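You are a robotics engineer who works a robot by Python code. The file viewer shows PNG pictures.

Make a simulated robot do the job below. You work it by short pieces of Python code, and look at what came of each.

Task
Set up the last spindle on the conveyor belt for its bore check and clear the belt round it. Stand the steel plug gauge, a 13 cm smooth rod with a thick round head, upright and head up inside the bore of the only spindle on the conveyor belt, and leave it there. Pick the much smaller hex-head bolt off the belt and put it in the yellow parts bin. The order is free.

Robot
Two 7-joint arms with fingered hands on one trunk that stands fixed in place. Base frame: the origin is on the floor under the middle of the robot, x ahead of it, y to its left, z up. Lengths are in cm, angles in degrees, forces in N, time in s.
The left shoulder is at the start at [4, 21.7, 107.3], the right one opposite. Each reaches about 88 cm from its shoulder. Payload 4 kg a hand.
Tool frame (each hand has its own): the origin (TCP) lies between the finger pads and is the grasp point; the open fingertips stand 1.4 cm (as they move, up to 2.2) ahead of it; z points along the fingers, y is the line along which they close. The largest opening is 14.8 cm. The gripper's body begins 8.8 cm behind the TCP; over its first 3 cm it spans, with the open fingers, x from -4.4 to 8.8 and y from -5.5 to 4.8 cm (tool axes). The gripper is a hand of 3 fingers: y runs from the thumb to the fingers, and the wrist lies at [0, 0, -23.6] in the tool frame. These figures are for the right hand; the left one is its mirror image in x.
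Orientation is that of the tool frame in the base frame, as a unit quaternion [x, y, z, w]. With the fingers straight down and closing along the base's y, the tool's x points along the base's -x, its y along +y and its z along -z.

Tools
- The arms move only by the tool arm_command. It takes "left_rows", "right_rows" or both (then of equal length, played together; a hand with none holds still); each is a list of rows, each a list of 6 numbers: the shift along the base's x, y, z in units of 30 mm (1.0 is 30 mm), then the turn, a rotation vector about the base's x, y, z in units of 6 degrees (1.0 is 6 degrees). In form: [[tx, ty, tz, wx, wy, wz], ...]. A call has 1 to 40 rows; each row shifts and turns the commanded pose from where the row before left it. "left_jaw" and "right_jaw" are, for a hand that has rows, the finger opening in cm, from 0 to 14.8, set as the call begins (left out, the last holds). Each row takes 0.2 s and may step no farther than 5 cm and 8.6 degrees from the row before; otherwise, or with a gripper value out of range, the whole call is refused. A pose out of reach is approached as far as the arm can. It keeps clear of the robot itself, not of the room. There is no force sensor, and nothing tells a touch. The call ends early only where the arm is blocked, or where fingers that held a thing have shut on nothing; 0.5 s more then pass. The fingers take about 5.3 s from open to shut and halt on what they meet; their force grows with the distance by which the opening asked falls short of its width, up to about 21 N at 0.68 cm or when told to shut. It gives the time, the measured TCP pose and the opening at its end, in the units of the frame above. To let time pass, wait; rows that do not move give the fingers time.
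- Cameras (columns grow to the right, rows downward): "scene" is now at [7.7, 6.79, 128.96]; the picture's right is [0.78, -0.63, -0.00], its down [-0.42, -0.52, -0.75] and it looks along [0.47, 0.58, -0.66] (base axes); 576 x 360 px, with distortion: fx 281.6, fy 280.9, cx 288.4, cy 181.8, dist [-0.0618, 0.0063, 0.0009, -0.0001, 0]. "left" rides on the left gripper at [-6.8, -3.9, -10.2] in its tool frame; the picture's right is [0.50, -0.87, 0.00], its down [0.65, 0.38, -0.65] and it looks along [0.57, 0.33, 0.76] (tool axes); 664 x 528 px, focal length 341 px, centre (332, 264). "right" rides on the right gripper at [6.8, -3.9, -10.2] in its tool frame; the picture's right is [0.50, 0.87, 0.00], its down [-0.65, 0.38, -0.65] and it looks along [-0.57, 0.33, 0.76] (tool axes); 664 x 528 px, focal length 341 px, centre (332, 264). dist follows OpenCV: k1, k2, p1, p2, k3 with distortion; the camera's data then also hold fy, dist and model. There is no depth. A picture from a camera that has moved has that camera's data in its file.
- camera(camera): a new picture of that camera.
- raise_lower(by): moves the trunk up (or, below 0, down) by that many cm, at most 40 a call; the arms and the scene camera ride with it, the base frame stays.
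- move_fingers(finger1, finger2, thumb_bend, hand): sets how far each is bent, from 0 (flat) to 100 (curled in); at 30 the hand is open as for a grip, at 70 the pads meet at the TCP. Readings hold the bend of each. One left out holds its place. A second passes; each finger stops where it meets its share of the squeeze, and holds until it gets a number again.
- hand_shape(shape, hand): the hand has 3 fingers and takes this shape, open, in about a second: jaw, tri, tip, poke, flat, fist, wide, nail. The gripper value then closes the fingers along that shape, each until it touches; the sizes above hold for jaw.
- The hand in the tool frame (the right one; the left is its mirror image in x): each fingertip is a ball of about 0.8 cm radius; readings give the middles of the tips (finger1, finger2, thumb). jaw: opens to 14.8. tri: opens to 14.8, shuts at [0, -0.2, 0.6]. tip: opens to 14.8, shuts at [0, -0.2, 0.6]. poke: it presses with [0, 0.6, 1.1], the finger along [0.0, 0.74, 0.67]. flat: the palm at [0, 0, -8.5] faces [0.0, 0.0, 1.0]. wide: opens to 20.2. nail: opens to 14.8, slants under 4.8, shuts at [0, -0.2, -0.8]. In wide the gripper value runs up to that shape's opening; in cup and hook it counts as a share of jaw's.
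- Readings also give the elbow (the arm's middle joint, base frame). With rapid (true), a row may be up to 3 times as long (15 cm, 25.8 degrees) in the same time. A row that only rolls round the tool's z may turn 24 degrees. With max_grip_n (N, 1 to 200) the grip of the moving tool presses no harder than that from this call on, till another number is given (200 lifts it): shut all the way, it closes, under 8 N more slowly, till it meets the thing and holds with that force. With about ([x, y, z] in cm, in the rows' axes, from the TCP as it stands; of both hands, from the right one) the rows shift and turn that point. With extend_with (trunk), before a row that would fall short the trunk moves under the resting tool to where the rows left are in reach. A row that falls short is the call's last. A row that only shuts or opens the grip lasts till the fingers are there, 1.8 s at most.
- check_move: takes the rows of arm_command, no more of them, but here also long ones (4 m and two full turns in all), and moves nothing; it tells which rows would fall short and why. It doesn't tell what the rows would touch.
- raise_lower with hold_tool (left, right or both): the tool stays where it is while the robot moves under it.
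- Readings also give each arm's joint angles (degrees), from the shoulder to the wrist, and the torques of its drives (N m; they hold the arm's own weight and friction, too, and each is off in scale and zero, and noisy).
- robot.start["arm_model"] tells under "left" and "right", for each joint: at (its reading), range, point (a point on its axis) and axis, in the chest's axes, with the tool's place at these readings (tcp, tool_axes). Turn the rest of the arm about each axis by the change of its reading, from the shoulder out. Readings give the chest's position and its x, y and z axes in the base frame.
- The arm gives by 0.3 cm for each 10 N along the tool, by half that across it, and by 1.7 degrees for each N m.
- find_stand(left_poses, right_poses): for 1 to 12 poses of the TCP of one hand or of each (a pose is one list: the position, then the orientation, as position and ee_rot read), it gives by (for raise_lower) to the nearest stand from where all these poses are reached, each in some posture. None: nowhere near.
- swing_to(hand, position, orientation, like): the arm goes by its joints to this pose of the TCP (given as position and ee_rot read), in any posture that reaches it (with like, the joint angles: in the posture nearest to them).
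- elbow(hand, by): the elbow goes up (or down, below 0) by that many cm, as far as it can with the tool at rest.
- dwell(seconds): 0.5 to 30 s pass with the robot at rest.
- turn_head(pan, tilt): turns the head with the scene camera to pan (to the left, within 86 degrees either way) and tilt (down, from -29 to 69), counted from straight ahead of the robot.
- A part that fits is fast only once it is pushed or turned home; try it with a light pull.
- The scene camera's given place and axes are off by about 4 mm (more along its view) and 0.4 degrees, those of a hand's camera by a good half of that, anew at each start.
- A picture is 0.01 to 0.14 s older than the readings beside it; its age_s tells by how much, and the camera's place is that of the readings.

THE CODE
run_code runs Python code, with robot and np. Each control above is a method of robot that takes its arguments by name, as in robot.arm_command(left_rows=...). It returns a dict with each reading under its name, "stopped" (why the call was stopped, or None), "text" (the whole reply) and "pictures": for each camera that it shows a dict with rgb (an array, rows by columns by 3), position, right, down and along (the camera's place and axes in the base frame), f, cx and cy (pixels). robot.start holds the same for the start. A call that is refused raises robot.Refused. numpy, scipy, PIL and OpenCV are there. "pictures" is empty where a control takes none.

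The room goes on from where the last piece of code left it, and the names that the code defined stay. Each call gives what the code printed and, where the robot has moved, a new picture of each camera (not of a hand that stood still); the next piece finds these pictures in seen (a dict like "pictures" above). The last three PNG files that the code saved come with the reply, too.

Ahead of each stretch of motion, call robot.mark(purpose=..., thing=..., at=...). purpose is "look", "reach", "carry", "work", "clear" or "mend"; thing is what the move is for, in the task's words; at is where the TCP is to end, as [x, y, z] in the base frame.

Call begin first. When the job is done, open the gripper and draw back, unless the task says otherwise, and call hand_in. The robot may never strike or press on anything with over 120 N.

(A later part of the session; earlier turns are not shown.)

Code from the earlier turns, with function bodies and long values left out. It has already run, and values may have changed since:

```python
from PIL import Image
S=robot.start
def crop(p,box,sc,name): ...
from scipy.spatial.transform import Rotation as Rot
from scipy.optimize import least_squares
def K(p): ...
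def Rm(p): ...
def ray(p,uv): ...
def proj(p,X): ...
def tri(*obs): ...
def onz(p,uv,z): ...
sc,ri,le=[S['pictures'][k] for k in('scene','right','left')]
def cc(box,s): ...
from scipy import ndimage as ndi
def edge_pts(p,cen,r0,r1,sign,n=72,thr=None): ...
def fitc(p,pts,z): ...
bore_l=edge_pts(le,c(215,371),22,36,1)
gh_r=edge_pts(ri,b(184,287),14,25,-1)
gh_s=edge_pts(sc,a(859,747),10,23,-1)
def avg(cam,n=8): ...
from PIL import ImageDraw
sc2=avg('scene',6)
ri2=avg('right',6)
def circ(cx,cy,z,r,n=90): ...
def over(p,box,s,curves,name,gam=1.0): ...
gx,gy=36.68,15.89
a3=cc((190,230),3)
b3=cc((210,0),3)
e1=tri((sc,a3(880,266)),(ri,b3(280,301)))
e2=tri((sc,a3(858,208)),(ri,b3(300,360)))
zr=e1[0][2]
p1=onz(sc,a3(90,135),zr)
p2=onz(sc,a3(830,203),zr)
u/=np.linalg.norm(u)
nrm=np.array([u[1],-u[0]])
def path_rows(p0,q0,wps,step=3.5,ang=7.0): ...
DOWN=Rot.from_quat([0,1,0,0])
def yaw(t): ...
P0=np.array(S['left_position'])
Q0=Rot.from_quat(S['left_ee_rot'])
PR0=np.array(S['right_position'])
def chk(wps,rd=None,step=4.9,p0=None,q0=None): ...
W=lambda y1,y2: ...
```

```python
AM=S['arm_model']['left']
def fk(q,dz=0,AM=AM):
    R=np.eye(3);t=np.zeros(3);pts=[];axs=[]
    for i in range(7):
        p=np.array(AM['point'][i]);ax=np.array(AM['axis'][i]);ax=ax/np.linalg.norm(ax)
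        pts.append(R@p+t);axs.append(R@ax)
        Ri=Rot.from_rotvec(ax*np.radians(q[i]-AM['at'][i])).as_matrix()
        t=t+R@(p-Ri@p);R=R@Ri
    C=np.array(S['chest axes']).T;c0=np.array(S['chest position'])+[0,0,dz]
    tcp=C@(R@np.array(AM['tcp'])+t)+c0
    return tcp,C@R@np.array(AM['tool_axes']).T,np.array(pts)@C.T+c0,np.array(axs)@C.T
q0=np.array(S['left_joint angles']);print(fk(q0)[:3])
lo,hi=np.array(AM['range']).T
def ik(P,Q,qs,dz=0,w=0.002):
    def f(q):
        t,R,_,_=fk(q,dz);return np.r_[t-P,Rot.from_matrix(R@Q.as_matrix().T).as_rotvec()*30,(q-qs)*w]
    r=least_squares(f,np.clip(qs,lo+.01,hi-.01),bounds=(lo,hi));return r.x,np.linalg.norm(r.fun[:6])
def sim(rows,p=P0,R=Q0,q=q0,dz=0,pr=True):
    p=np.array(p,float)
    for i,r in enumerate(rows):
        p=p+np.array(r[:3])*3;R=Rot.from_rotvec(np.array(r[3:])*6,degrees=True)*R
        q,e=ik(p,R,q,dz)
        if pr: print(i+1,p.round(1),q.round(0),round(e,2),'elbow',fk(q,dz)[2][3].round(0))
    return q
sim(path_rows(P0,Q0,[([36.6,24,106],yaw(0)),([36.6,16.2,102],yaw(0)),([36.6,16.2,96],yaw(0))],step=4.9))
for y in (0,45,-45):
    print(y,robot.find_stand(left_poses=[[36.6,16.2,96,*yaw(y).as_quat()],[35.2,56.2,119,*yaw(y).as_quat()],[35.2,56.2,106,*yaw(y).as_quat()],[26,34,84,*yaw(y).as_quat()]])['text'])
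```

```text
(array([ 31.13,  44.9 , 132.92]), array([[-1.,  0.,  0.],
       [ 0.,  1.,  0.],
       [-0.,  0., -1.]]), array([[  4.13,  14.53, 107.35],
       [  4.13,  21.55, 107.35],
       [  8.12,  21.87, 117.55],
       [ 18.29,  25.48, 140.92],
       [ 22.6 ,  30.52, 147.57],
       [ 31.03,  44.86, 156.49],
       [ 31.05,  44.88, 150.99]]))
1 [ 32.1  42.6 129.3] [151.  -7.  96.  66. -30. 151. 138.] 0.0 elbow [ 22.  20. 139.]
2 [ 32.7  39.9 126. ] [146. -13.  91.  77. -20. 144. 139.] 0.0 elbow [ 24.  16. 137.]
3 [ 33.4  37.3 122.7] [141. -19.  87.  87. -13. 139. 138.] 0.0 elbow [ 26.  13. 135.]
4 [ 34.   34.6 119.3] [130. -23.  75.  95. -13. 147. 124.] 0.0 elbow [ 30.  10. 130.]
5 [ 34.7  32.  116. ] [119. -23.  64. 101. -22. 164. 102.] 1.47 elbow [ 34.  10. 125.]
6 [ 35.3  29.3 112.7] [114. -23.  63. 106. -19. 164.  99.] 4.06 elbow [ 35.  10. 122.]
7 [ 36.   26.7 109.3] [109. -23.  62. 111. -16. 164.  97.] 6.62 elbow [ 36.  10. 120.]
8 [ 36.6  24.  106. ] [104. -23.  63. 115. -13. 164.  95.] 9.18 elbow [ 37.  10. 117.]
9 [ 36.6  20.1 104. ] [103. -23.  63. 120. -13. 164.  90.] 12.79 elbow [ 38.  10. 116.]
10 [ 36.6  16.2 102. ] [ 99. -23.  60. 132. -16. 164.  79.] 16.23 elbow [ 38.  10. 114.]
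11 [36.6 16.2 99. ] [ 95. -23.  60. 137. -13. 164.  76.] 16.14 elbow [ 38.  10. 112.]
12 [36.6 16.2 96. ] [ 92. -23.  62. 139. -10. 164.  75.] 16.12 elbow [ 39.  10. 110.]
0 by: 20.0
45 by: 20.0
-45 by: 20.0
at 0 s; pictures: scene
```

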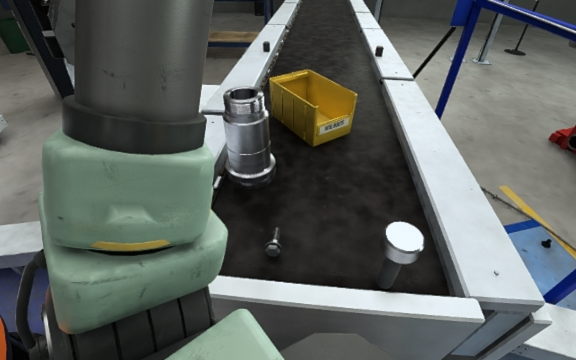

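```python
import time
rng=np.random.default_rng(0)
def swivel(q,dz=0):
    t,R,pts,_=fk(q,dz);s=pts[1];e=pts[3];w=pts[5];n=(w-s)/np.linalg.norm(w-s)
    up=np.array([0,0,1.])-n*n[2];up/=np.linalg.norm(up);lf=np.cross(up,n)
    return np.degrees(np.arctan2((e-s)@lf,(e-s)@up))
def jac(q,dz):
    t,R,pts,ax=fk(q,dz);return t,R,np.vstack([np.cross(ax,t-pts).T,ax.T*30])*np.pi/180
def ik2(P,Q,q,dz=0,it=60):
    q=np.array(q,float);M=Q.as_matrix()
    for k in range(it):
        t,R,J=jac(q,dz);e=np.r_[P-t,Rot.from_matrix(M@R.T).as_rotvec()*30]
        if np.linalg.norm(e)<0.02:break
        dq=J.T@np.linalg.solve(J@J.T+1e-4*np.eye(6),e);dq*=min(1,25/np.abs(dq).max());q=np.clip(q+dq,lo,hi)
    return q,np.linalg.norm(e)
def sols(P,Q,dz,n=40):
    out=[]
    for i in range(n):
        q,e=ik2(np.array(P,float),Q,rng.uniform(lo,hi),dz,35)
        if e<0.05: out.append((swivel(q,dz),q))
    return sorted(out,key=lambda x:x[0])
print('start swivel',swivel(q0))
t0=time.time()
for nm,P,y in[('G',[36.6,16.2,96],0),('Sp hi',[35.2,56.2,119],45),('B',[26,34,84],45)]:
    print(nm)
    for s_,q in sols(P,yaw(y),20,60): print('  ',round(s_),q.round(0),fk(q,20)[2][3].round(0))
print(time.time()-t0)
```

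```text
start swivel -35.18159618668791
G
   44 [ 116.   25. -144.  129. -110.   51.   -7.] [ 36.  35. 140.]
   53 [ 111.   30. -136.  129. -114.   60.  -11.] [ 35.  38. 137.]
   57 [ 108.   32. -132.  129. -116.   66.  -14.] [ 35.  39. 135.]
   81 [  88.   41. -105.  129. -130.   94.  -28.] [ 34.  43. 126.]
   107 [  62.   40.  -71.  130. -154.  130.  -53.] [ 31.  43. 114.]
   107 [  62.   40.  -71.  130. -154.  130.  -53.] [ 31.  43. 114.]
   111 [  57.   39.  -65.  130. -160.  137.  -60.] [ 30.  42. 112.]
   114 [  55.   38.  -63.  130. -164.  142.  -64.] [ 30.  42. 111.]
   114 [  55.   38.  -63.  130. -164.  142.  -64.] [ 30.  42. 111.]
   123 [  48.   34.  -53.  130.  142. -164. -118.] [ 29.  40. 108.]
Sp hi
   -112 [ 91.  12.  62.  93.  13. 164. 134.] [ 39.  32. 129.]
   -112 [  91.   12.   62.   93.  -18. -164.  103.] [ 39.  32. 129.]
   -112 [  91.   12.   62.   93.  -18. -164.  103.] [ 39.  32. 129.]
   -112 [  91.   12.   62.   93.  -18. -164.  103.] [ 39.  32. 129.]
   -112 [  91.   12.   62.   93.  -18. -164.  103.] [ 39.  32. 129.]
   -112 [  91.   12.   62.   93.  -18. -164.  103.] [ 39.  32. 129.]
   -111 [  91.   12.   62.   93.  -21. -162.  101.] [ 39.  32. 130.]
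   -109 [  93.   11.   64.   93.  -28. -156.   95.] [ 39.  31. 130.]
   -107 [  94.   11.   65.   93.  -33. -151.   91.] [ 39.  31. 131.]
   -87 [ 106.    7.   78.   93.  -64. -122.   74.] [ 39.  29. 138.]
   -85 [107.   7.  80.  93.  32. 119. 172.] [ 38.  29. 138.]
   -74 [ 114.    6.   88.   93.  -80. -107.   70.] [ 37.  28. 142.]
   -66 [ 119.    6.   93.   93.   31.   99. -172.] [ 36.  28. 145.]
   -66 [ 119.    6.   93.   93.   31.   99. -172.] [ 36.  28. 145.]
   -66 [ 119.    6.   93.   93.   31.   99. -172.] [ 36.  28. 145.]
   -66 [ 119.    6.   93.   93.   31.   99. -172.] [ 36.  28. 145.]
   -51 [ 128.    7.  104.   93.   26.   86. -160.] [ 33.  29. 149.]
   -46 [ 132.    8.  108.   93. -110.  -82.   72.] [ 31.  30. 150.]
   -38 [ 136.   10.  113.   93. -118.  -77.   75.] [ 29.  31. 152.]
   -4 [ 155.   22.  135.   93. -159.  -63.  101.] [ 20.  37. 156.]
   13 [163.  30. 144.  93. -32.  65. -98.] [ 16.  41. 156.]
   22 [-14. 145. -31.  93. -44.  68. -91.] [ 14.  44. 155.]
   34 [ -9. 139. -24.  93. -57.  74. -83.] [ 11.  47. 153.]
   44 [ -6. 132. -18.  93. 157. -81. 148.] [  9.  49. 151.]
   64 [ -1. 121.  -7.  93. -89.  97. -75.] [  8.  53. 145.]
   92 [  -7.  103.   21.   93. -122.  128.  -83.] [  8.  57. 136.]
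   93 [  -9.  102.   23.   93. -124.  130.  -84.] [  8.  57. 136.]
   96 [ -12.  101.   28.   93.  151. -133. -168.] [  8.  57. 135.]
   98 [ 165.   80. -147.   93. -130.  136.  -87.] [  9.  57. 134.]
   98 [ 164.   81. -146.   93.  152. -136. -165.] [  9.  57. 134.]
   103 [ 150.   83. -128.   93. -139.  144.  -92.] [  9.  57. 132.]
   103 [ 148.   83. -126.   93. -140.  144.  -93.] [  9.  58. 132.]
   104 [ 146.   83. -124.   93. -140.  145.  -93.] [  9.  58. 132.]
   106 [ 134.   84. -110.   93.  157. -149. -154.] [ 10.  58. 131.]
   106 [ 133.   84. -109.   93. -146.  150.  -97.] [ 10.  58. 131.]
   108 [ -56.   96.   81.   93. -149.  153.  -99.] [ 10.  58. 131.]
   108 [ 123.   84.  -98.   93. -150.  153. -100.] [ 10.  58. 131.]
   109 [ -65.   96.   92.   93. -153.  157. -102.] [ 10.  58. 130.]
   109 [ -66.   96.   92.   93.  162. -157. -147.] [ 10.  58. 130.]
   109 [ -66.   96.   92.   93. -153.  157. -103.] [ 10.  58. 130.]
   110 [ 111.   84.  -84.   93. -155.  158. -104.] [ 10.  58. 130.]
   110 [ 109.   84.  -82.   93. -156.  159. -104.] [ 10.  58. 130.]
B
   -76 [ 76. -22. 123. 133. -27. -88.  39.] [ 38.  10. 117.]
   49 [  94.   66. -147.  133. -149.   62.   19.] [ 20.  54. 126.]
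   49 [  94.   66. -147.  133. -149.   62.   19.] [ 20.  54. 126.]
   49 [  94.   66. -147.  133. -149.   62.   19.] [ 20.  54. 126.]
   53 [  89.   69. -140.  133. -148.   65.   15.] [ 19.  55. 125.]
   68 [  57.   75. -101.  133. -150.   79.   -0.] [ 14.  56. 120.]
   71 [  47.   75.  -89.  133.   76.  -83. -136.] [ 13.  56. 119.]
   71 [  46.   75.  -88.  133. -151.   83.   -4.] [ 13.  56. 119.]
   72 [  43.   75.  -85.  133. -152.   84.   -5.] [ 13.  56. 119.]
   95 [  -1.   65.  -29.  133.   86. -107. -140.] [  7.  54. 110.]
   137 [ -11.   32.    5.  133.  112. -164. -130.] [ 1. 41. 97.]
   137 [ -11.   32.    5.  133.  112. -164. -130.] [ 1. 41. 97.]
1.2465813159942627
at 0 s; pictures: none, as the robot has not moved
```

```python
def fam(q): return ('A' if q[2]>0 and q[0]>40 and q[1]<90 else 'B' if q[2]<0 and q[1]<90 else 'C')+('+' if q[5]>0 else '-')
for dz in(-24,-15,-8,0,10,20,26):
    print('dz',dz)
    for nm,P,y in[('G',[36.6,16.2,96],0),('Ghi',[36.6,16.2,103],0),('SpH',[35.2,56.2,119],45),('SpL',[35.2,56.2,106],45),('B',[26,34,84],45),('BH',[26,34,95],45)]:
        d={}
        for s_,q in sols(P,yaw(y),dz,90): d.setdefault(fam(q),[]).append(round(s_))
        print('  ',nm,{k:(min(v),max(v)) for k,v in sorted(d.items())})
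```

```text
dz -24
   G {'B+': (86, 94), 'B-': (89, 89)}
   Ghi {'B+': (53, 76)}
   SpH {}
   SpL {}
   B {'A+': (-116, -28), 'A-': (-116, -100), 'B+': (96, 116), 'C+': (48, 116)}
   BH {'A+': (-102, -94), 'A-': (-102, -96), 'B+': (102, 102), 'C+': (55, 102)}
dz -15
   G {'B+': (31, 106), 'B-': (106, 106), 'C+': (60, 101)}
   Ghi {'B+': (85, 97), 'C+': (77, 88)}
   SpH {}
   SpL {'A+': (-82, 10), 'A-': (-82, -15), 'C+': (72, 82)}
   B {'A+': (-116, -116), 'A-': (-120, -24), 'B+': (91, 120), 'B-': (91, 91), 'C+': (40, 109), 'C-': (51, 51)}
   BH {'A+': (-114, -100), 'A-': (-114, -105), 'B+': (97, 114), 'B-': (114, 114), 'C+': (49, 114)}
dz -8
   G {'B+': (53, 111), 'B-': (49, 49), 'C+': (55, 82), 'C-': (64, 64)}
   Ghi {'B+': (83, 106), 'C+': (100, 100)}
   SpH {'A+': (-29, -29), 'A-': (-40, -1)}
   SpL {'A+': (-63, 17), 'A-': (-97, -63), 'B+': (91, 97), 'C+': (48, 97)}
   B {}
   BH {'A+': (-117, -102), 'A-': (-119, -103), 'B+': (94, 119), 'C+': (80, 115), 'C-': (54, 78)}
dz 0
   G {'B+': (48, 115), 'B-': (40, 108), 'C+': (54, 55), 'C-': (76, 76)}
   Ghi {'B+': (35, 111), 'B-': (40, 83), 'C+': (60, 84), 'C-': (64, 64)}
   SpH {'A+': (-87, 10), 'A-': (-87, -24), 'B+': (87, 87), 'C+': (57, 87)}
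   SpL {'A+': (-94, 1), 'A-': (-106, -5), 'B+': (96, 106), 'C+': (28, 105), 'C-': (53, 94)}
   B {}
   BH {'A+': (-120, -120), 'A-': (-120, -116), 'B+': (89, 120), 'B-': (100, 106), 'C+': (55, 100), 'C-': (75, 91)}
dz 10
   G {'B+': (37, 117), 'B-': (74, 118), 'C+': (69, 69), 'C-': (69, 69)}
   Ghi {'B+': (36, 115), 'B-': (41, 111), 'C+': (55, 55), 'C-': (68, 68)}
   SpH {'A+': (-103, -17), 'A-': (-93, -3), 'B+': (94, 103), 'C+': (29, 103), 'C-': (72, 72)}
   SpL {'A+': (-114, 9), 'A-': (-114, -4), 'B+': (98, 114), 'B-': (107, 114), 'C+': (24, 106), 'C-': (29, 105)}
   B {'A-': (-50, -50), 'B+': (65, 109), 'B-': (65, 120), 'C+': (25, 52), 'C-': (14, 63)}
   BH {}
dz 20
   G {'B+': (42, 113), 'B-': (40, 123)}
   Ghi {'B+': (38, 114), 'B-': (52, 119), 'C+': (64, 64)}
   SpH {'A+': (-112, 18), 'A-': (-112, 1), 'B+': (98, 111), 'B-': (98, 108), 'C+': (26, 99), 'C-': (34, 109)}
   SpL {'A+': (-122, 7), 'A-': (-122, -90), 'B+': (92, 94), 'C+': (4, 116), 'C-': (17, 122)}
   B {'A+': (-65, -44), 'A-': (-77, -77), 'B+': (49, 127), 'B-': (49, 122), 'C+': (136, 137), 'C-': (128, 137)}
   BH {}
dz 26
   G {'B+': (42, 130), 'B-': (68, 130)}
   Ghi {'B+': (69, 114), 'B-': (88, 119)}
   SpH {'A+': (-116, 2), 'A-': (-116, -2), 'B+': (97, 104), 'B-': (102, 116), 'C+': (29, 102), 'C-': (24, 101)}
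   SpL {'A+': (-128, -16), 'A-': (-127, -4), 'B+': (83, 94), 'C+': (7, 117), 'C-': (-4, 128)}
   B {'A-': (-63, -59), 'B+': (41, 131), 'B-': (59, 87), 'C+': (-168, 162), 'C-': (-165, 166)}
   BH {'A-': (-68, -68), 'B+': (57, 103), 'B-': (57, 103), 'C-': (23, 126)}
at 0 s; pictures: none, as the robot has not moved
```

```python
def tilt(az,t): # lean the fingers outward toward azimuth az
    return Rot.from_rotvec(np.array([np.sin(np.radians(az)),-np.cos(np.radians(az)),0])*t,degrees=True)
print((tilt(45,35)*yaw(45)).apply([0,0,1]))
WP=[([36.6,16.2,96.3],yaw(0)),([36.6,16.2,100],yaw(0)),([36,38,118.5],yaw(0)),([35.2,56.2,118.5],yaw(0)),([35.2,56.2,106],yaw(0)),([35.2,56.2,111],yaw(0)),([34,40,108],yaw(30)),([26,34,92],yaw(45)),([26,34,84],yaw(45)),([26,34,89],yaw(45)),([48,42,100],tilt(50,18)*yaw(45)),([62,57,99],tilt(55,38)*yaw(45)),([64,63,90],tilt(55,38)*yaw(45))]
for dz in(20,23,26):
    print('dz',dz)
    q,e=ik2(np.array([36.6,16.2,104.]),yaw(0),[80,41,-95,130,-140,105,-40],dz);print(q,e,swivel(q,dz))
    p=np.array([36.6,16.2,104.]);R=yaw(0)
    for P,Q in WP:
        em=0
        for r in path_rows(p,R,[(P,Q)],step=1,ang=2):
            p=p+np.array(r[:3])*3;R=Rot.from_rotvec(np.array(r[3:])*6,degrees=True)*R
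            q,e=ik2(p,R,q,dz,200);em=max(e,em)
        print(p.round(0),q.round(0),round(em,2),round(swivel(q,dz)),fk(q,dz)[2][3].round(0))
```

```text
[ 0.41  0.41 -0.82]
dz 20
[  87.94   42.31  -86.94  131.45 -126.96  112.71  -37.82] 0.0111219727019279 92.23036132449992
[37. 16. 96.] [  79.   42.  -92.  130. -136.  106.  -36.] 0.02 90 [ 33.  44. 122.]
[ 37.  16. 100.] [  83.   42.  -90.  131. -132.  109.  -37.] 0.01 91 [ 33.  44. 124.]
[ 36.  38. 119.] [ 117.   73.  -92.  119. -122.  135.  -93.] 0.02 100 [ 16.  56. 133.]
[ 35.  56. 119.] [ 130.   84. -106.   94. -146.  149. -141.] 0.0 106 [ 10.  58. 131.]
[ 35.  56. 106.] [ 115.   90. -111.  100. -127.  115. -118.] 0.0 93 [  7.  58. 128.]
[ 35.  56. 111.] [ 120.   88. -108.   98. -133.  128. -126.] 0.0 99 [  8.  58. 129.]
[ 34.  40. 108.] [ 113.   81. -107.  126. -121.  114.  -53.] 0.0 91 [ 12.  57. 130.]
[26. 34. 92.] [  88.   79. -119.  142. -141.   85.   -2.] 0.0 71 [ 14.  57. 126.]
[26. 34. 84.] [  75.   73. -123.  133. -149.   72.    7.] 0.0 61 [ 17.  56. 122.]
[26. 34. 89.] [  83.   77. -121.  139. -144.   80.    1.] 0.0 66 [ 15.  57. 125.]
[ 48.  42. 100.] [ 102.   64. -115.  111. -136.   92.  -23.] 0.02 76 [ 22.  53. 130.]
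[62. 57. 99.] [  93.   54. -115.   72. -143.   73.  -31.] 0.02 69 [ 28.  50. 127.]
[64. 63. 90.] [  76.   46. -109.   42. -129.   53.  -40.] 0.02 65 [ 31.  46. 120.]
dz 23
[  84.35   42.31  -89.08  131.2  -130.74  110.31  -36.86] 0.002332788117773389 91.48643370165092
[37. 16. 96.] [  75.   42.  -94.  128. -140.  104.  -35.] 0.02 90 [ 32.  44. 123.]
[ 37.  16. 100.] [  80.   42.  -92.  130. -136.  107.  -36.] 0.02 90 [ 33.  44. 125.]
[ 36.  38. 119.] [ 111.   75.  -91.  121. -122.  130.  -89.] 0.02 99 [ 16.  56. 135.]
[ 35.  56. 119.] [ 120.   86. -100.   96. -141.  141. -135.] 0.0 104 [  9.  58. 133.]
[ 35.  56. 106.] [ 107.   90. -108.  100. -124.  107. -114.] 0.02 89 [  7.  58. 130.]
[ 35.  56. 111.] [ 111.   89. -104.   99. -130.  120. -121.] 0.0 95 [  8.  58. 131.]
[ 34.  40. 108.] [ 105.   82. -105.  127. -123.  109.  -50.] 0.02 89 [ 12.  57. 132.]
[26. 34. 92.] [  79.   77. -117.  139. -144.   81.    0.] 0.0 68 [ 14.  57. 127.]
[26. 34. 84.] [  68.   71. -119.  129. -151.   70.    9.] 0.0 59 [ 17.  55. 124.]
[26. 34. 89.] [  75.   75. -118.  136. -147.   77.    4.] 0.0 64 [ 15.  56. 126.]
[ 48.  42. 100.] [  95.   64. -112.  109. -139.   90.  -21.] 0.02 76 [ 23.  53. 131.]
[62. 57. 99.] [  88.   53. -112.   70. -144.   71.  -29.] 0.02 69 [ 28.  49. 128.]
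[64. 63. 90.] [  71.   42. -105.   34. -128.   49.  -42.] 0.0 67 [ 31.  44. 120.]
dz 26
[  80.81   42.21  -91.17  130.37 -134.41  107.84  -36.13] 0.0004302276068241998 90.7585936695456
[37. 16. 96.] [  72.   41.  -96.  126. -143.  101.  -35.] 0.02 89 [ 32.  43. 124.]
[ 37.  16. 100.] [  76.   42.  -94.  128. -139.  104.  -35.] 0.02 90 [ 32.  44. 126.]
[ 36.  38. 119.] [ 106.   76.  -91.  123. -122.  125.  -86.] 0.02 97 [ 16.  56. 137.]
[ 35.  56. 119.] [ 111.   88.  -96.   98. -136.  133. -129.] 0.02 101 [  8.  58. 135.]
[ 35.  56. 106.] [  99.   89. -106.   99. -122.  100. -111.] 0.02 85 [  8.  58. 133.]
[ 35.  56. 111.] [ 104.   90. -102.  100. -126.  112. -117.] 0.02 92 [  7.  58. 134.]
[ 34.  40. 108.] [  99.   82. -103.  127. -124.  103.  -48.] 0.02 86 [ 12.  57. 134.]
[26. 34. 92.] [  72.   75. -115.  136. -148.   78.    2.] 0.0 65 [ 15.  56. 129.]
[26. 34. 84.] [  62.   68. -116.  125. -153.   67.   10.] 0.0 58 [ 18.  55. 125.]
[26. 34. 89.] [  68.   73. -116.  132. -150.   73.    5.] 0.0 62 [ 16.  56. 127.]
[ 48.  42. 100.] [  89.   63. -110.  108. -141.   87.  -19.] 0.02 75 [ 23.  53. 132.]
[62. 57. 99.] [  83.   52. -110.   67. -146.   68.  -28.] 0.02 69 [ 28.  49. 129.]
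[64. 63. 90.] [  66.   36.  -99.   20. -123.   44.  -50.] 0.0 69 [ 32.  41. 120.]
at 0 s; pictures: none, as the robot has not moved
```

```python
dz=23
qg,e=ik2(np.array([36.6,16.2,106.]),yaw(0),[86,42,-89,131,-129,112,-38],dz);print(qg,e)
for s_ in np.linspace(0,1,11):
    q=q0+(qg-q0)*s_;t,R,pts,_=fk(q,dz);print(round(s_,1),'tcp',t.round(0),'z',R[:,2],'elbow',pts[3].round(0),'wrist',pts[5].round(0))
```

```text
[  86.7    42.32  -87.61  131.46 -128.27  111.97  -37.49] 0.017248848307943404
0.0 tcp [ 31.  45. 156.] z [ 0.  0. -1.] elbow [ 18.  25. 164.] wrist [ 31.  45. 179.]
0.1 tcp [ 20.  51. 153.] z [-0.33 -0.03 -0.94] elbow [ 21.  28. 162.] wrist [ 28.  52. 175.]
0.2 tcp [  9.  50. 154.] z [-0.58 -0.22 -0.78] elbow [ 24.  31. 160.] wrist [ 22.  55. 173.]
0.3 tcp [  2.  43. 158.] z [-0.65 -0.48 -0.59] elbow [ 26.  33. 157.] wrist [ 17.  54. 172.]
0.4 tcp [  3.  32. 163.] z [-0.52 -0.73 -0.45] elbow [ 29.  34. 154.] wrist [ 15.  49. 174.]
0.5 tcp [ 10.  21. 164.] z [-0.27 -0.86 -0.43] elbow [ 31.  36. 151.] wrist [ 16.  41. 174.]
0.6 tcp [ 21.  12. 160.] z [-0.01 -0.85 -0.53] elbow [ 33.  37. 147.] wrist [ 21.  32. 172.]
0.7 tcp [ 32.   8. 150.] z [ 0.16 -0.7  -0.69] elbow [ 34.  39. 143.] wrist [ 28.  24. 166.]
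0.8 tcp [ 40.   8. 136.] z [ 0.21 -0.47 -0.86] elbow [ 35.  40. 138.] wrist [ 35.  19. 156.]
0.9 tcp [ 41.  11. 120.] z [ 0.14 -0.22 -0.97] elbow [ 34.  42. 134.] wrist [ 38.  16. 143.]
1.0 tcp [ 37.  16. 106.] z [ 0.  0. -1.] elbow [ 33.  44. 129.] wrist [ 37.  16. 130.]
at 0 s; pictures: none, as the robot has not moved
```

```python
robot.mark(purpose="look",thing="free space above the arms",at=[31.4,45.3,132.7])
r=robot.turn_head(pan=25,tilt=-25);print(r['text'])
```

```text
t: 1.8
left_position: [31.43, 45.25, 132.64]
left_ee_rot: [0.001, 1.0, 0.0, -0.001]
left_width: 14.76
left_shape: jaw
left_bend: [30.0, 30.0, 30.0]
left_fingertips: [[-7.06, 4.02, 0.6], [7.1, 4.11, 0.53], [-0.06, -8.24, 0.53]]
left_joint angles: [158.6, 1.7, 108.3, 51.3, -51.4, 163.7, 136.4]
left_joint torques: [8.67, -5.21, -1.68, -4.2, 0.0, -0.01, -0.03]
left_elbow: [17.96, 25.59, 140.77]
right_position: [31.21, 2.79, 132.27]
right_ee_rot: [0.001, 1.0, 0.0, -0.001]
right_width: 14.79
right_shape: jaw
right_bend: [30.0, 30.0, 30.0]
right_fingertips: [[7.04, 4.08, 0.58], [-7.09, 4.09, 0.59], [-0.02, -8.18, 0.55]]
right_joint angles: [158.1, -2.6, -107.3, 51.4, -94.6, 161.4, 78.8]
right_joint torques: [9.29, 5.22, 1.21, -4.2, 0.18, 0.15, 0.08]
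right_elbow: [18.54, -16.94, 140.77]
trunk travel left (down, up): [-24.2, 26.3]
chest position: [0.46, 0.03, 107.27]
chest axes: [[1.0, 0.0, -0.003], [0.0, 1.0, -0.0013], [0.003, 0.0013, 1.0]]
head pan, tilt: [24.9, -25.0]
at 2 s; pictures: scene
```

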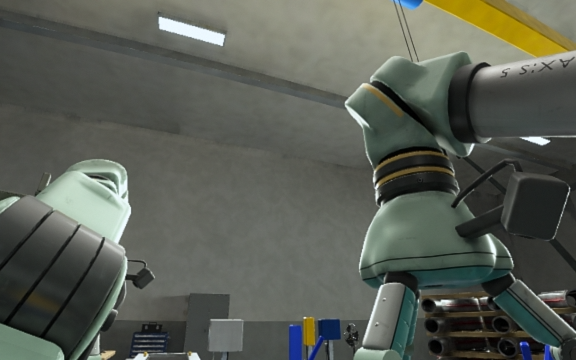

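```python
def show(r,keys=('t','stopped','left_position','left_ee_rot','left_width','left_shape','left_bend','left_fingertips','left_joint angles','left_joint torques','left_elbow','chest position')):
    for k in keys: print(k,r.get(k))
robot.mark(purpose="reach",thing="steel plug gauge",at=[36.6,16.2,106])
r=robot.raise_lower(by=23)
r=robot.turn_head(pan=42,tilt=54);show(r)
```

```text
t 7.2
stopped None
left_position [31.43, 45.23, 155.57]
left_ee_rot [0.001, 1.0, 0.0, -0.001]
left_width 14.76
left_shape jaw
left_bend [30.0, 30.0, 30.0]
left_fingertips [[-7.06, 4.02, 0.6], [7.1, 4.11, 0.53], [-0.06, -8.24, 0.53]]
left_joint angles [158.6, 1.6, 108.2, 51.5, -51.1, 163.3, 136.7]
left_joint torques [8.61, -4.85, -1.85, -4.25, -0.04, -0.02, 0.07]
left_elbow [18.27, 25.53, 163.78]
chest position [0.36, 0.19, 130.22]
at 7 s; pictures: scene, right, left
```

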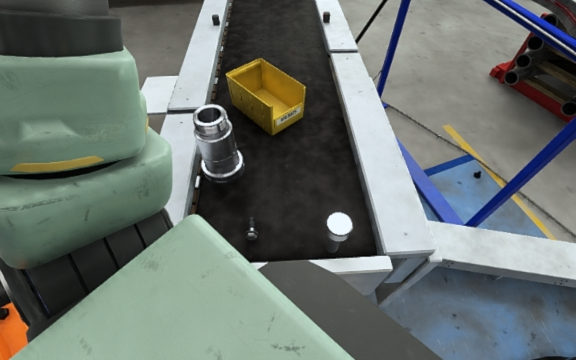

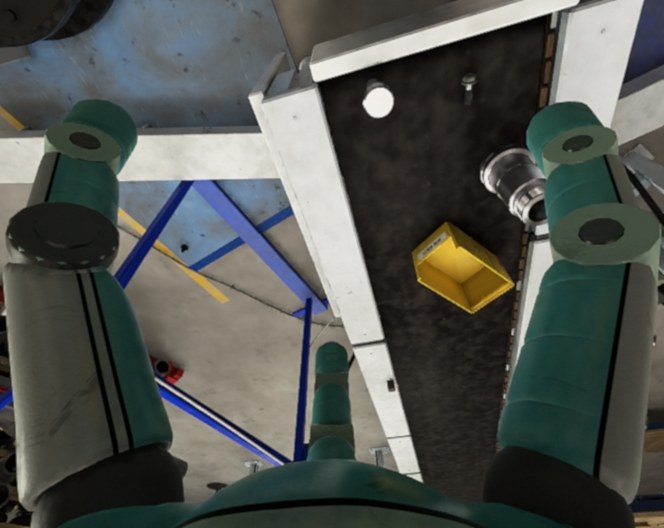

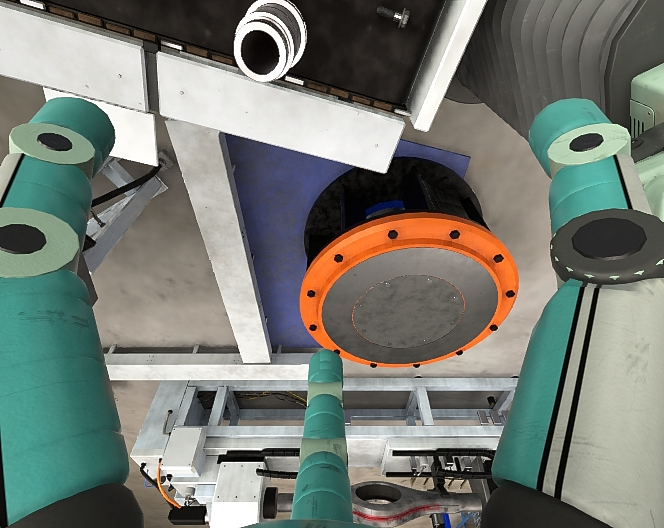

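```python
le3=avg('left',8);sc3=avg('scene',4);ri3=avg('right',4)
g=le3['f32'][20:85,228:293]
Image.fromarray(np.clip(g*6,0,255).astype(np.uint8)).resize((780,780),Image.BICUBIC).save('c1.png')
u=proj(le3,[35.2,56.2,104])[0];print(u)
bore_l3=edge_pts(le3,u,13,24,1)
for z in(103.5,104,104.5): print(z,fitc(le,bore_l,z)[0],fitc(le3,bore_l3,z))
gh_r3=edge_pts(ri3,(378,103),9,19,-1);gh_s3=edge_pts(sc3,(339.5,223),7,16,-1)
for z in(95.5,96,96.5): print(z,fitc(ri,gh_r,z)[0],fitc(ri3,gh_r3,z)[0],fitc(sc,gh_s,z)[0],fitc(sc3,gh_s3,z)[0])
over(sc3,(180,45,370,265),5,[circ(35.2,56.2,104,3.06),circ(36.6,16.2,96,2.7)],'c2.png')
over(ri3,(350,60,560,325),4,[circ(35.2,56.2,104,3.06),circ(36.6,16.2,96,2.7)],'c3.png')
```

```text
[258.62  53.3 ]
103.5 [35.17 56.39  3.1 ] (array([35.14, 56.15,  3.01]), np.float64(0.02418536387882031))
104 [35.21 56.19  3.06] (array([35.17, 56.04,  2.99]), np.float64(0.023980913530070813))
104.5 [35.25 56.    3.02] (array([35.19, 55.92,  2.96]), np.float64(0.02377643965742826))
95.5 [36.79 16.75  2.75] [36.75 16.53  2.75] [37.12 16.02  2.74] [36.41 16.03  2.76]
96 [36.66 16.57  2.72] [36.66 16.4   2.73] [36.68 15.89  2.7 ] [36.15 15.93  2.73]
96.5 [36.53 16.38  2.69] [36.57 16.28  2.71] [36.24 15.75  2.66] [35.89 15.83  2.71]
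at 7 s; pictures: c1.png, c2.png, c3.png
```

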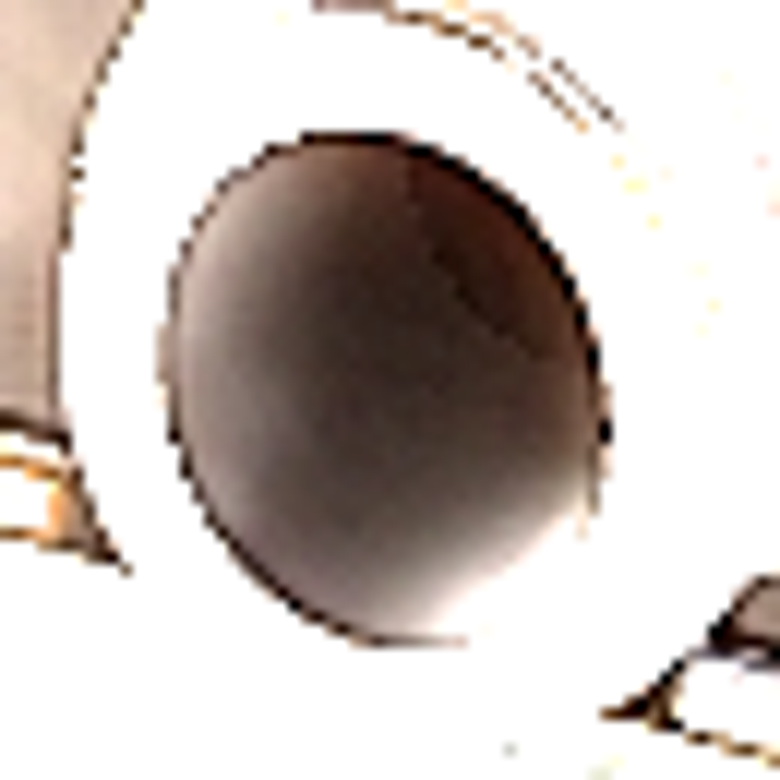

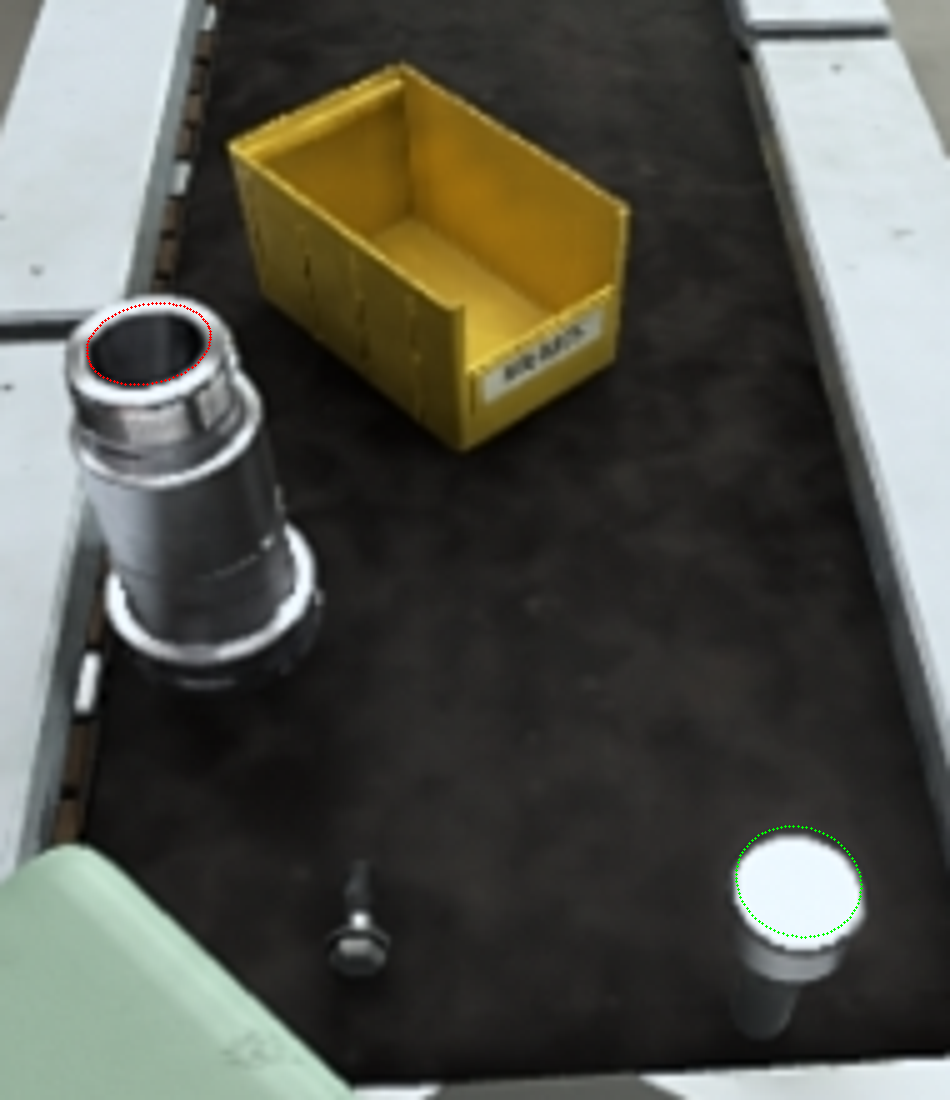

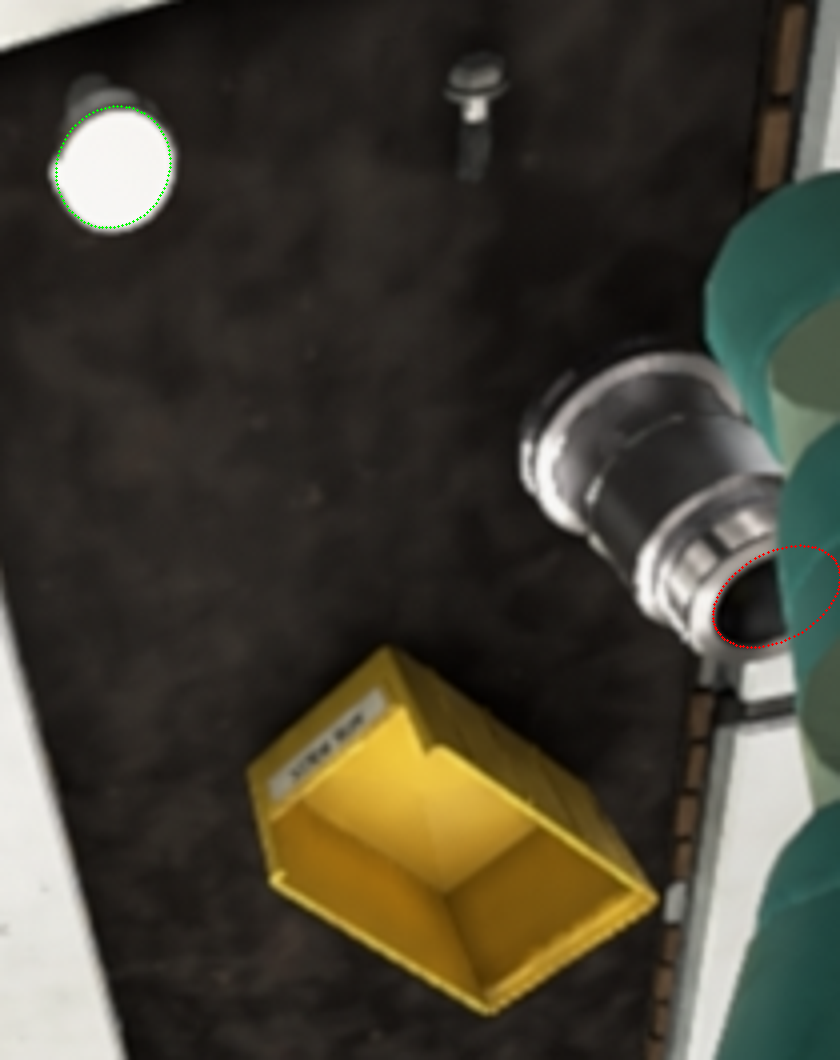

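```python
robot.mark(purpose="reach",thing="steel plug gauge",at=[36.5,16.2,106])
try:
    r=robot.swing_to(hand='left',position=[36.5,16.2,106],orientation=[0,1,0,0],like=[float(x) for x in qg]);show(r)
except robot.Refused as ex: print('refused',ex)
```

```text
t 15.0
stopped None
left_position [36.5, 16.24, 106.0]
left_ee_rot [-0.001, 1.0, -0.002, -0.002]
left_width 14.76
left_shape jaw
left_bend [30.0, 30.0, 30.0]
left_fingertips [[-7.06, 4.02, 0.6], [7.1, 4.11, 0.53], [-0.06, -8.24, 0.53]]
left_joint angles [87.3, 42.1, -87.8, 132.1, -127.6, 111.5, -36.3]
left_joint torques [14.12, -0.56, 5.95, 0.32, -0.01, 0.04, 0.08]
left_elbow [33.13, 43.95, 128.83]
chest position [0.48, 0.14, 130.27]
at 15 s; pictures: scene, left
```

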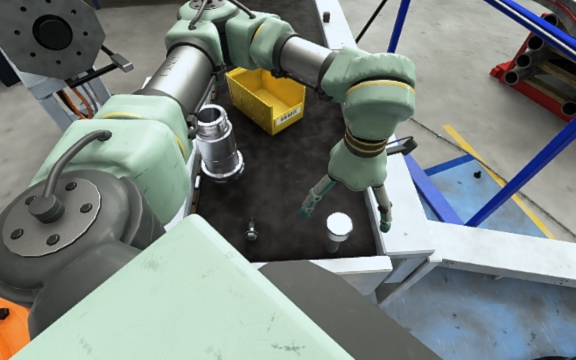

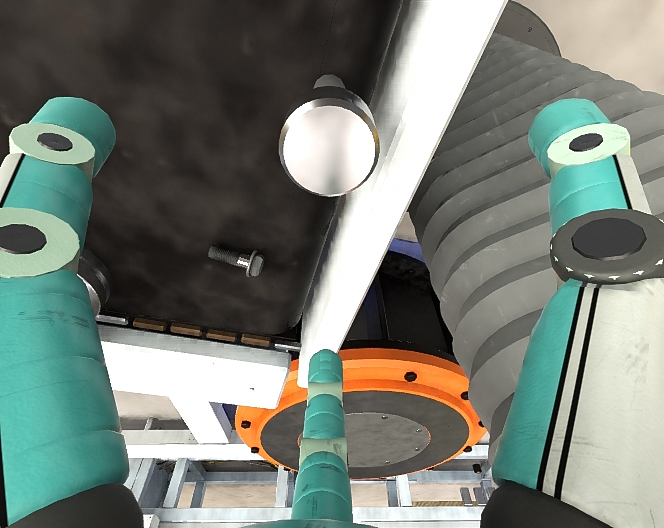

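```python
le4=avg('left',4);r4=r
u=proj(le4,[36.5,16.2,96])[0];print(u)
gh4=edge_pts(le4,(329,150),39,50,-1,n=120)
for z in(95.5,96,96.5): print(z,fitc(le4,gh4,z))
x,y,rr=fitc(le4,gh4,96)[0]
over(le4,(265,60,395,210),7,[circ(x,y,96,rr),circ(x,y,95.8,rr+.2),circ(x,y,93,rr+.2),circ(x,y,83,1.45)],'c1.png',0.7)
over(le4,(195,230,280,295),10,[],'c2.png',0.7)
def cur(r): return np.array(r['left_position']),Rot.from_quat(r['left_ee_rot'])
print(chk([([36.5,16.2,96.3],yaw(0)),([36.5,16.2,101],yaw(0)),([36,38,119],yaw(0)),([35.2,56.2,119],yaw(0)),([35.2,56.2,106],yaw(0))],p0=cur(r)[0],q0=DOWN))
print(proj(le,[[8,58,131],[8,66,131],[0,60,131]]),proj(le3,[[8,58,131],[8,66,131],[0,60,131]]))
```

```text
[330.83 144.19]
95.5 (array([35.86, 16.71,  2.84]), np.float64(0.010753491222079248))
96 (array([36.05, 16.6 ,  2.78]), np.float64(0.010669565242342971))
96.5 (array([36.23, 16.49,  2.71]), np.float64(0.010568515195561679))
(16, ['every row is in reach'])
[[339.02 462.7 ]
 [269.28 477.67]
 [359.22 490.33]] [[336.43 287.02]
 [290.29 305.92]
 [350.35 322.6 ]]
at 15 s; pictures: scene, c1.png, c2.png
```

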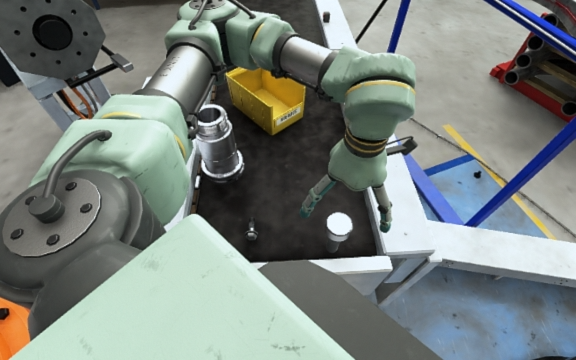

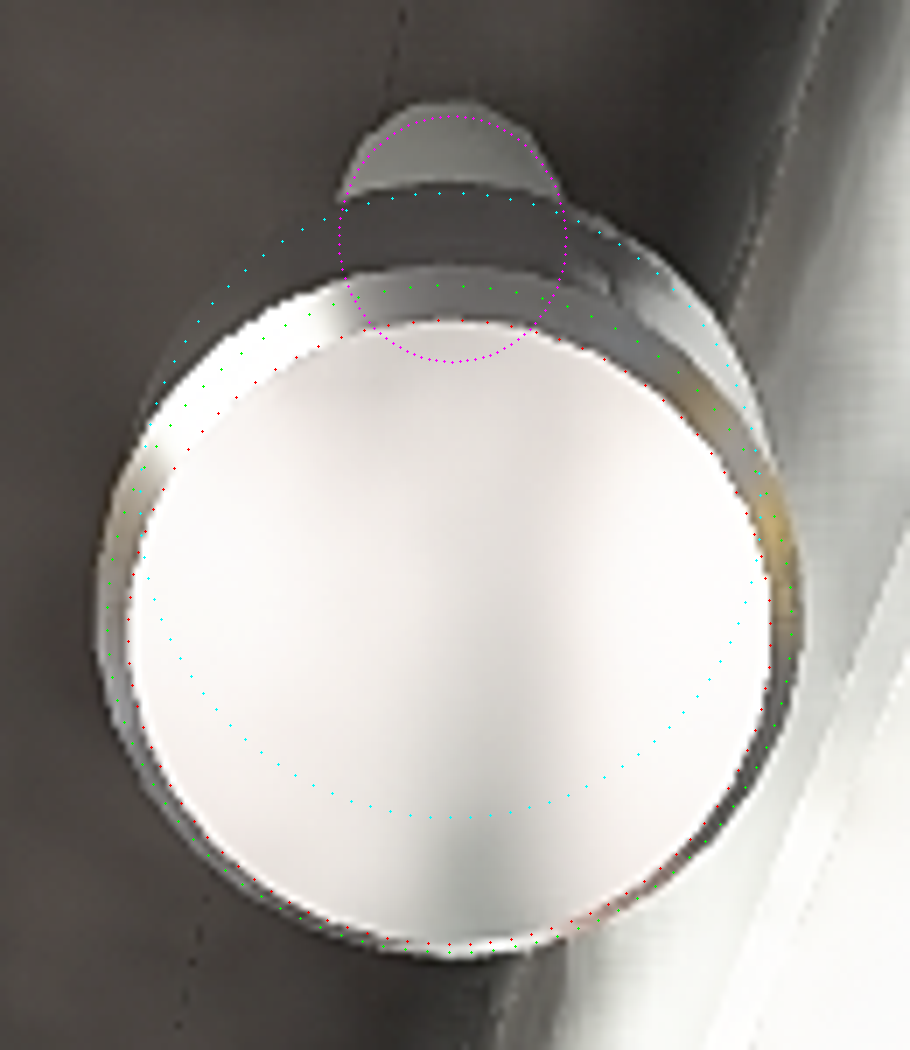

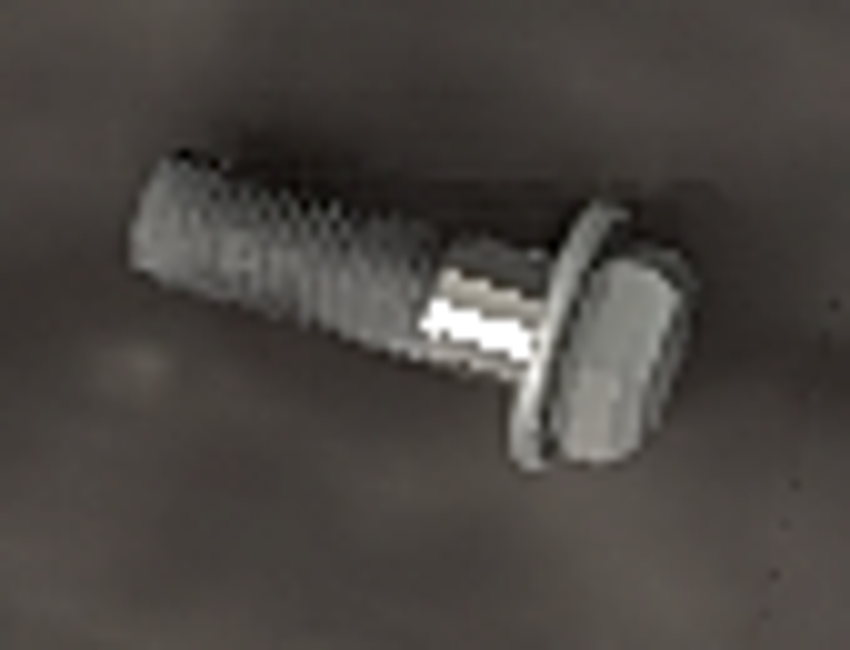

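```python
CMD=[np.array([36.5,16.2,106.]),DOWN]
def go(wps,step=3.0,ang=6.0,extra=0,**kw):
    global CMD
    rows=path_rows(CMD[0],CMD[1],wps,step,ang)+[[0.]*6]*extra
    r=robot.arm_command(left_rows=rows,**kw)
    CMD=[np.array(wps[-1][0],float),wps[-1][1]]
    if r['stopped']: print('STOPPED',r['text'])
    return r
robot.mark(purpose="reach",thing="steel plug gauge",at=[36.25,16.45,96.7])
r=go([([36.25,16.45,100],DOWN)],step=0.8,left_jaw=8.5);show(r)
le5=avg('left',4);r5=r
```

```text
t 17.1
stopped None
left_position [36.37, 16.33, 99.9]
left_ee_rot [-0.001, 1.0, -0.002, -0.002]
left_width 8.55
left_shape jaw
left_bend [47.0, 47.0, 47.0]
left_fingertips [[-4.31, 2.59, 0.6], [4.28, 2.5, 0.57], [0.04, -5.13, 0.59]]
left_joint angles [80.2, 42.1, -92.5, 131.0, -135.2, 106.4, -34.4]
left_joint torques [13.2, 0.74, 6.0, 1.09, -0.14, -0.14, 0.03]
left_elbow [32.78, 43.87, 125.68]
chest position [0.49, 0.14, 130.27]
at 17 s; pictures: scene, left
```

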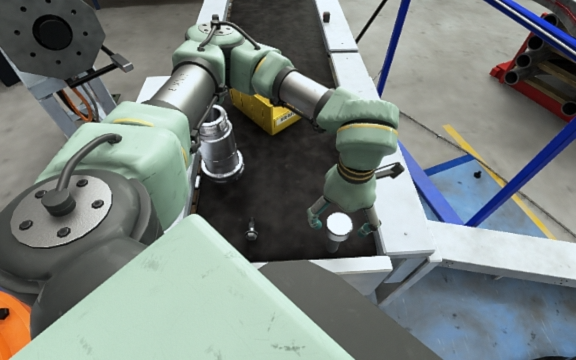

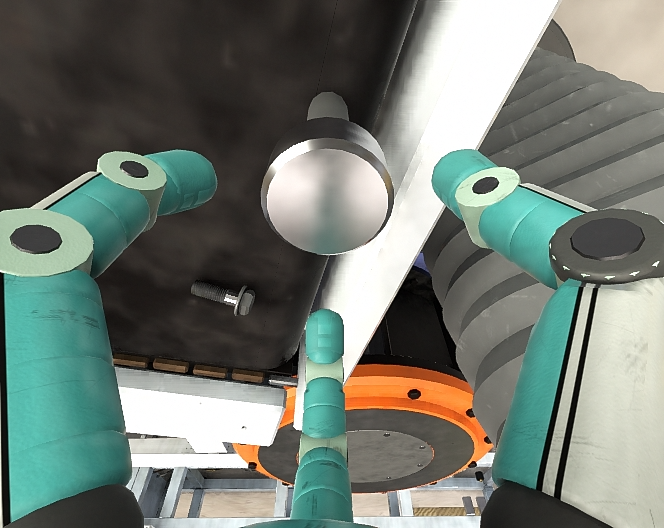

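```python
def edge_on_model(p,curve,w=4,sign=0,sig=4):
    """strongest edge along the normals of a projected closed curve; sign +1: brighter outward"""
    U=proj(p,curve);cen=U.mean(0);T=np.gradient(U,axis=0);N=np.c_[T[:,1],-T[:,0]];N/=np.linalg.norm(N,axis=1)[:,None]
    N*=np.sign(((U-cen)*N).sum(1))[:,None]
    g=p.get('f32',p['rgb']).astype(float).mean(2);out=[];st=[]
    s=np.arange(-w,w,0.1)
    for u,n in zip(U,N):
        v=ndi.map_coordinates(g,[u[1]+s*n[1],u[0]+s*n[0]],order=1);dv=ndi.gaussian_filter1d(v,sig,order=1)
        dv=abs(dv) if sign==0 else dv*sign;i=np.argmax(dv);out.append(u+s[i]*n);st.append(dv[i])
    return np.array(out),np.array(st)
gh5,st=edge_on_model(le5,circ(36.2,16.5,96.4,2.72,120),4,-1)
for z in(95.5,96,96.25,96.5,97): print(z,fitc(le4,gh4,z),fitc(le5,gh5,z))
x,y,rr=fitc(le5,gh5,96.4)[0]
def tips(r): 
    p,R=cur(r);return p+R.apply(r['left_fingertips'])
def ball(p,c,rad=0.8):
    v=c-p['position'];v/=np.linalg.norm(v);a1=np.cross(v,[0,0,1.]);a1/=np.linalg.norm(a1);a2=np.cross(v,a1);t=np.linspace(0,2*np.pi,40)
    return c+rad*(np.outer(np.cos(t),a1)+np.outer(np.sin(t),a2))
over(le5,(140,70,520,380),3,[circ(x,y,96.4,rr),circ(x,y,96.1,rr+.3),circ(x,y,93.4,rr+.3),circ(x,y,83.4,1.5)]+[ball(le5,t) for t in tips(r)],'c1.png',0.7)
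print(tips(r),tips(r).mean(0))
```

```text
95.5 (array([35.86, 16.71,  2.84]), np.float64(0.010753491222079248)) (array([35.67, 16.84,  2.96]), np.float64(0.07554546287964814))
96 (array([36.05, 16.6 ,  2.78]), np.float64(0.010669565242342971)) (array([35.93, 16.69,  2.86]), np.float64(0.07327252612745006))
96.25 (array([36.14, 16.55,  2.74]), np.float64(0.010613127405272982)) (array([36.06, 16.62,  2.8 ]), np.float64(0.0721344296914086))
96.5 (array([36.23, 16.49,  2.71]), np.float64(0.010568515195561679)) (array([36.19, 16.54,  2.75]), np.float64(0.07099555077976283))
97 (array([36.41, 16.39,  2.64]), np.float64(0.010478929764257794)) (array([36.45, 16.39,  2.65]), np.float64(0.06871445621000682))
[[40.67 18.93 99.27]
 [32.08 18.82 99.34]
 [36.34 11.2  99.33]] [36.36 16.31 99.31]
at 17 s; pictures: c1.png
```

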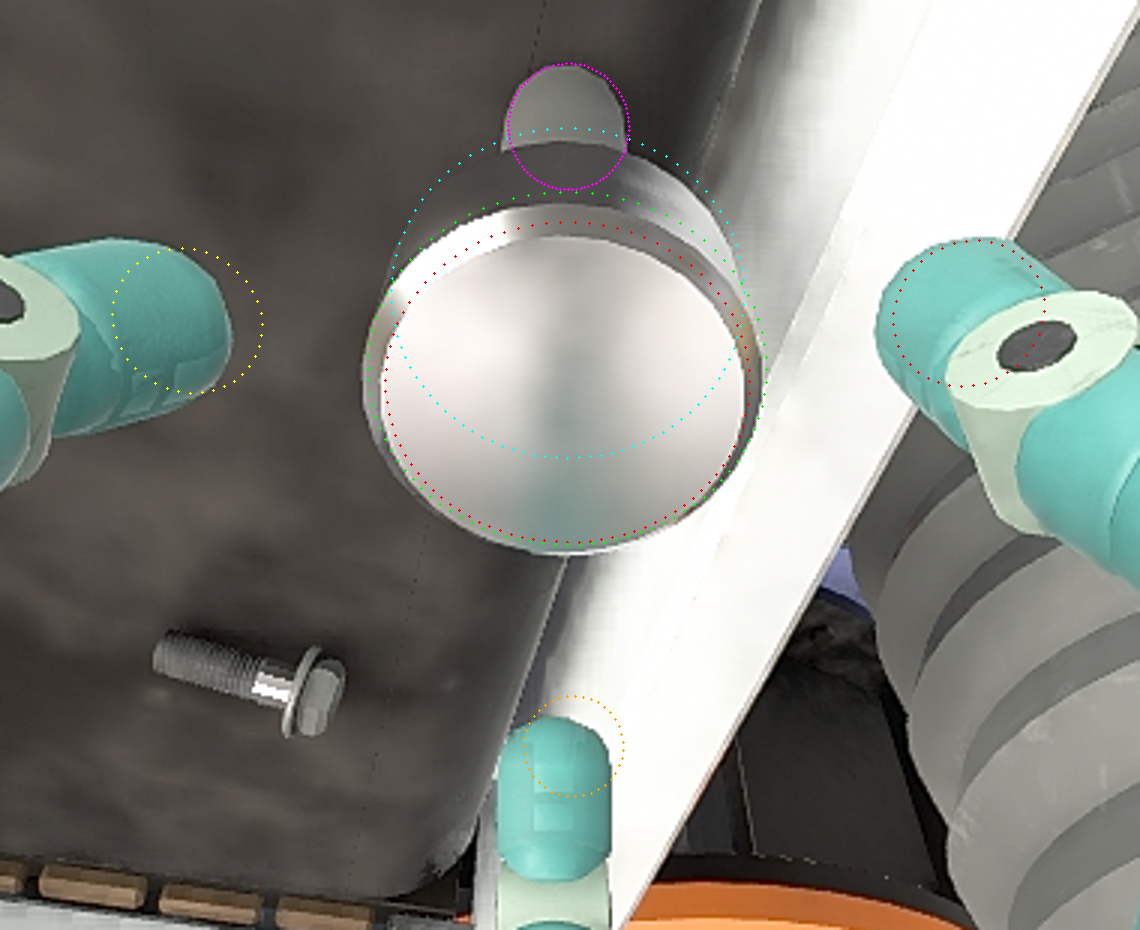

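```python
gh5,st=edge_on_model(le5,circ(35.95,16.67,96.4,2.72,120),3,-1)
for z in(95.5,96,96.25,96.5,97): print(z,fitc(le4,gh4,z),fitc(le5,gh5,z))
print(le4['position'],le5['position'],le4['along'],le5['along'])
def blob(p,c,rad):
    g=p['f32'].mean(2);x0,y0=int(c[0]),int(c[1]);m=g<110
    lab,n=ndi.label(m);mm=lab==lab[y0,x0];yy,xx=np.nonzero(ndi.binary_fill_holes(mm));return np.array([xx.mean(),yy.mean()]),len(xx)
B5=[blob(le5,c,15) for c in[(132,169),(485,185),(36,239)]];B4=[blob(le4,c,15) for c in[(55,142),(586,142)]]
print(B5,B4)
over(le5,(285,295,365,528),4,[],'c1.png')
over(le5,(0,140,230,290),4,[],'c2.png')
over(le5,(420,140,664,290),4,[],'c3.png')
```

```text
95.5 (array([35.86, 16.71,  2.84]), np.float64(0.010753491222079248)) (array([35.48, 17.01,  2.95]), np.float64(0.03469555956877124))
96 (array([36.05, 16.6 ,  2.78]), np.float64(0.010669565242342971)) (array([35.74, 16.86,  2.85]), np.float64(0.03363921574578077))
96.25 (array([36.14, 16.55,  2.74]), np.float64(0.010613127405272982)) (array([35.87, 16.78,  2.8 ]), np.float64(0.03307230751258805))
96.5 (array([36.23, 16.49,  2.71]), np.float64(0.010568515195561679)) (array([36.  , 16.7 ,  2.75]), np.float64(0.03249796246942194))
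97 (array([36.41, 16.39,  2.64]), np.float64(0.010478929764257794)) (array([36.27, 16.54,  2.65]), np.float64(0.03134788220124318))
[ 43.35  12.28 116.03] [ 43.18  12.43 110.08] [-0.57  0.32 -0.76] [-0.57  0.32 -0.76]
[(array([134.25, 168.79]), 342), (array([485.  , 185.02]), 333), (array([ 35.99, 238.73]), 1156)] [(array([ 54.95, 141.46]), 462), (array([585.52, 142.08]), 444)]
at 17 s; pictures: c1.png, c2.png, c3.png
```

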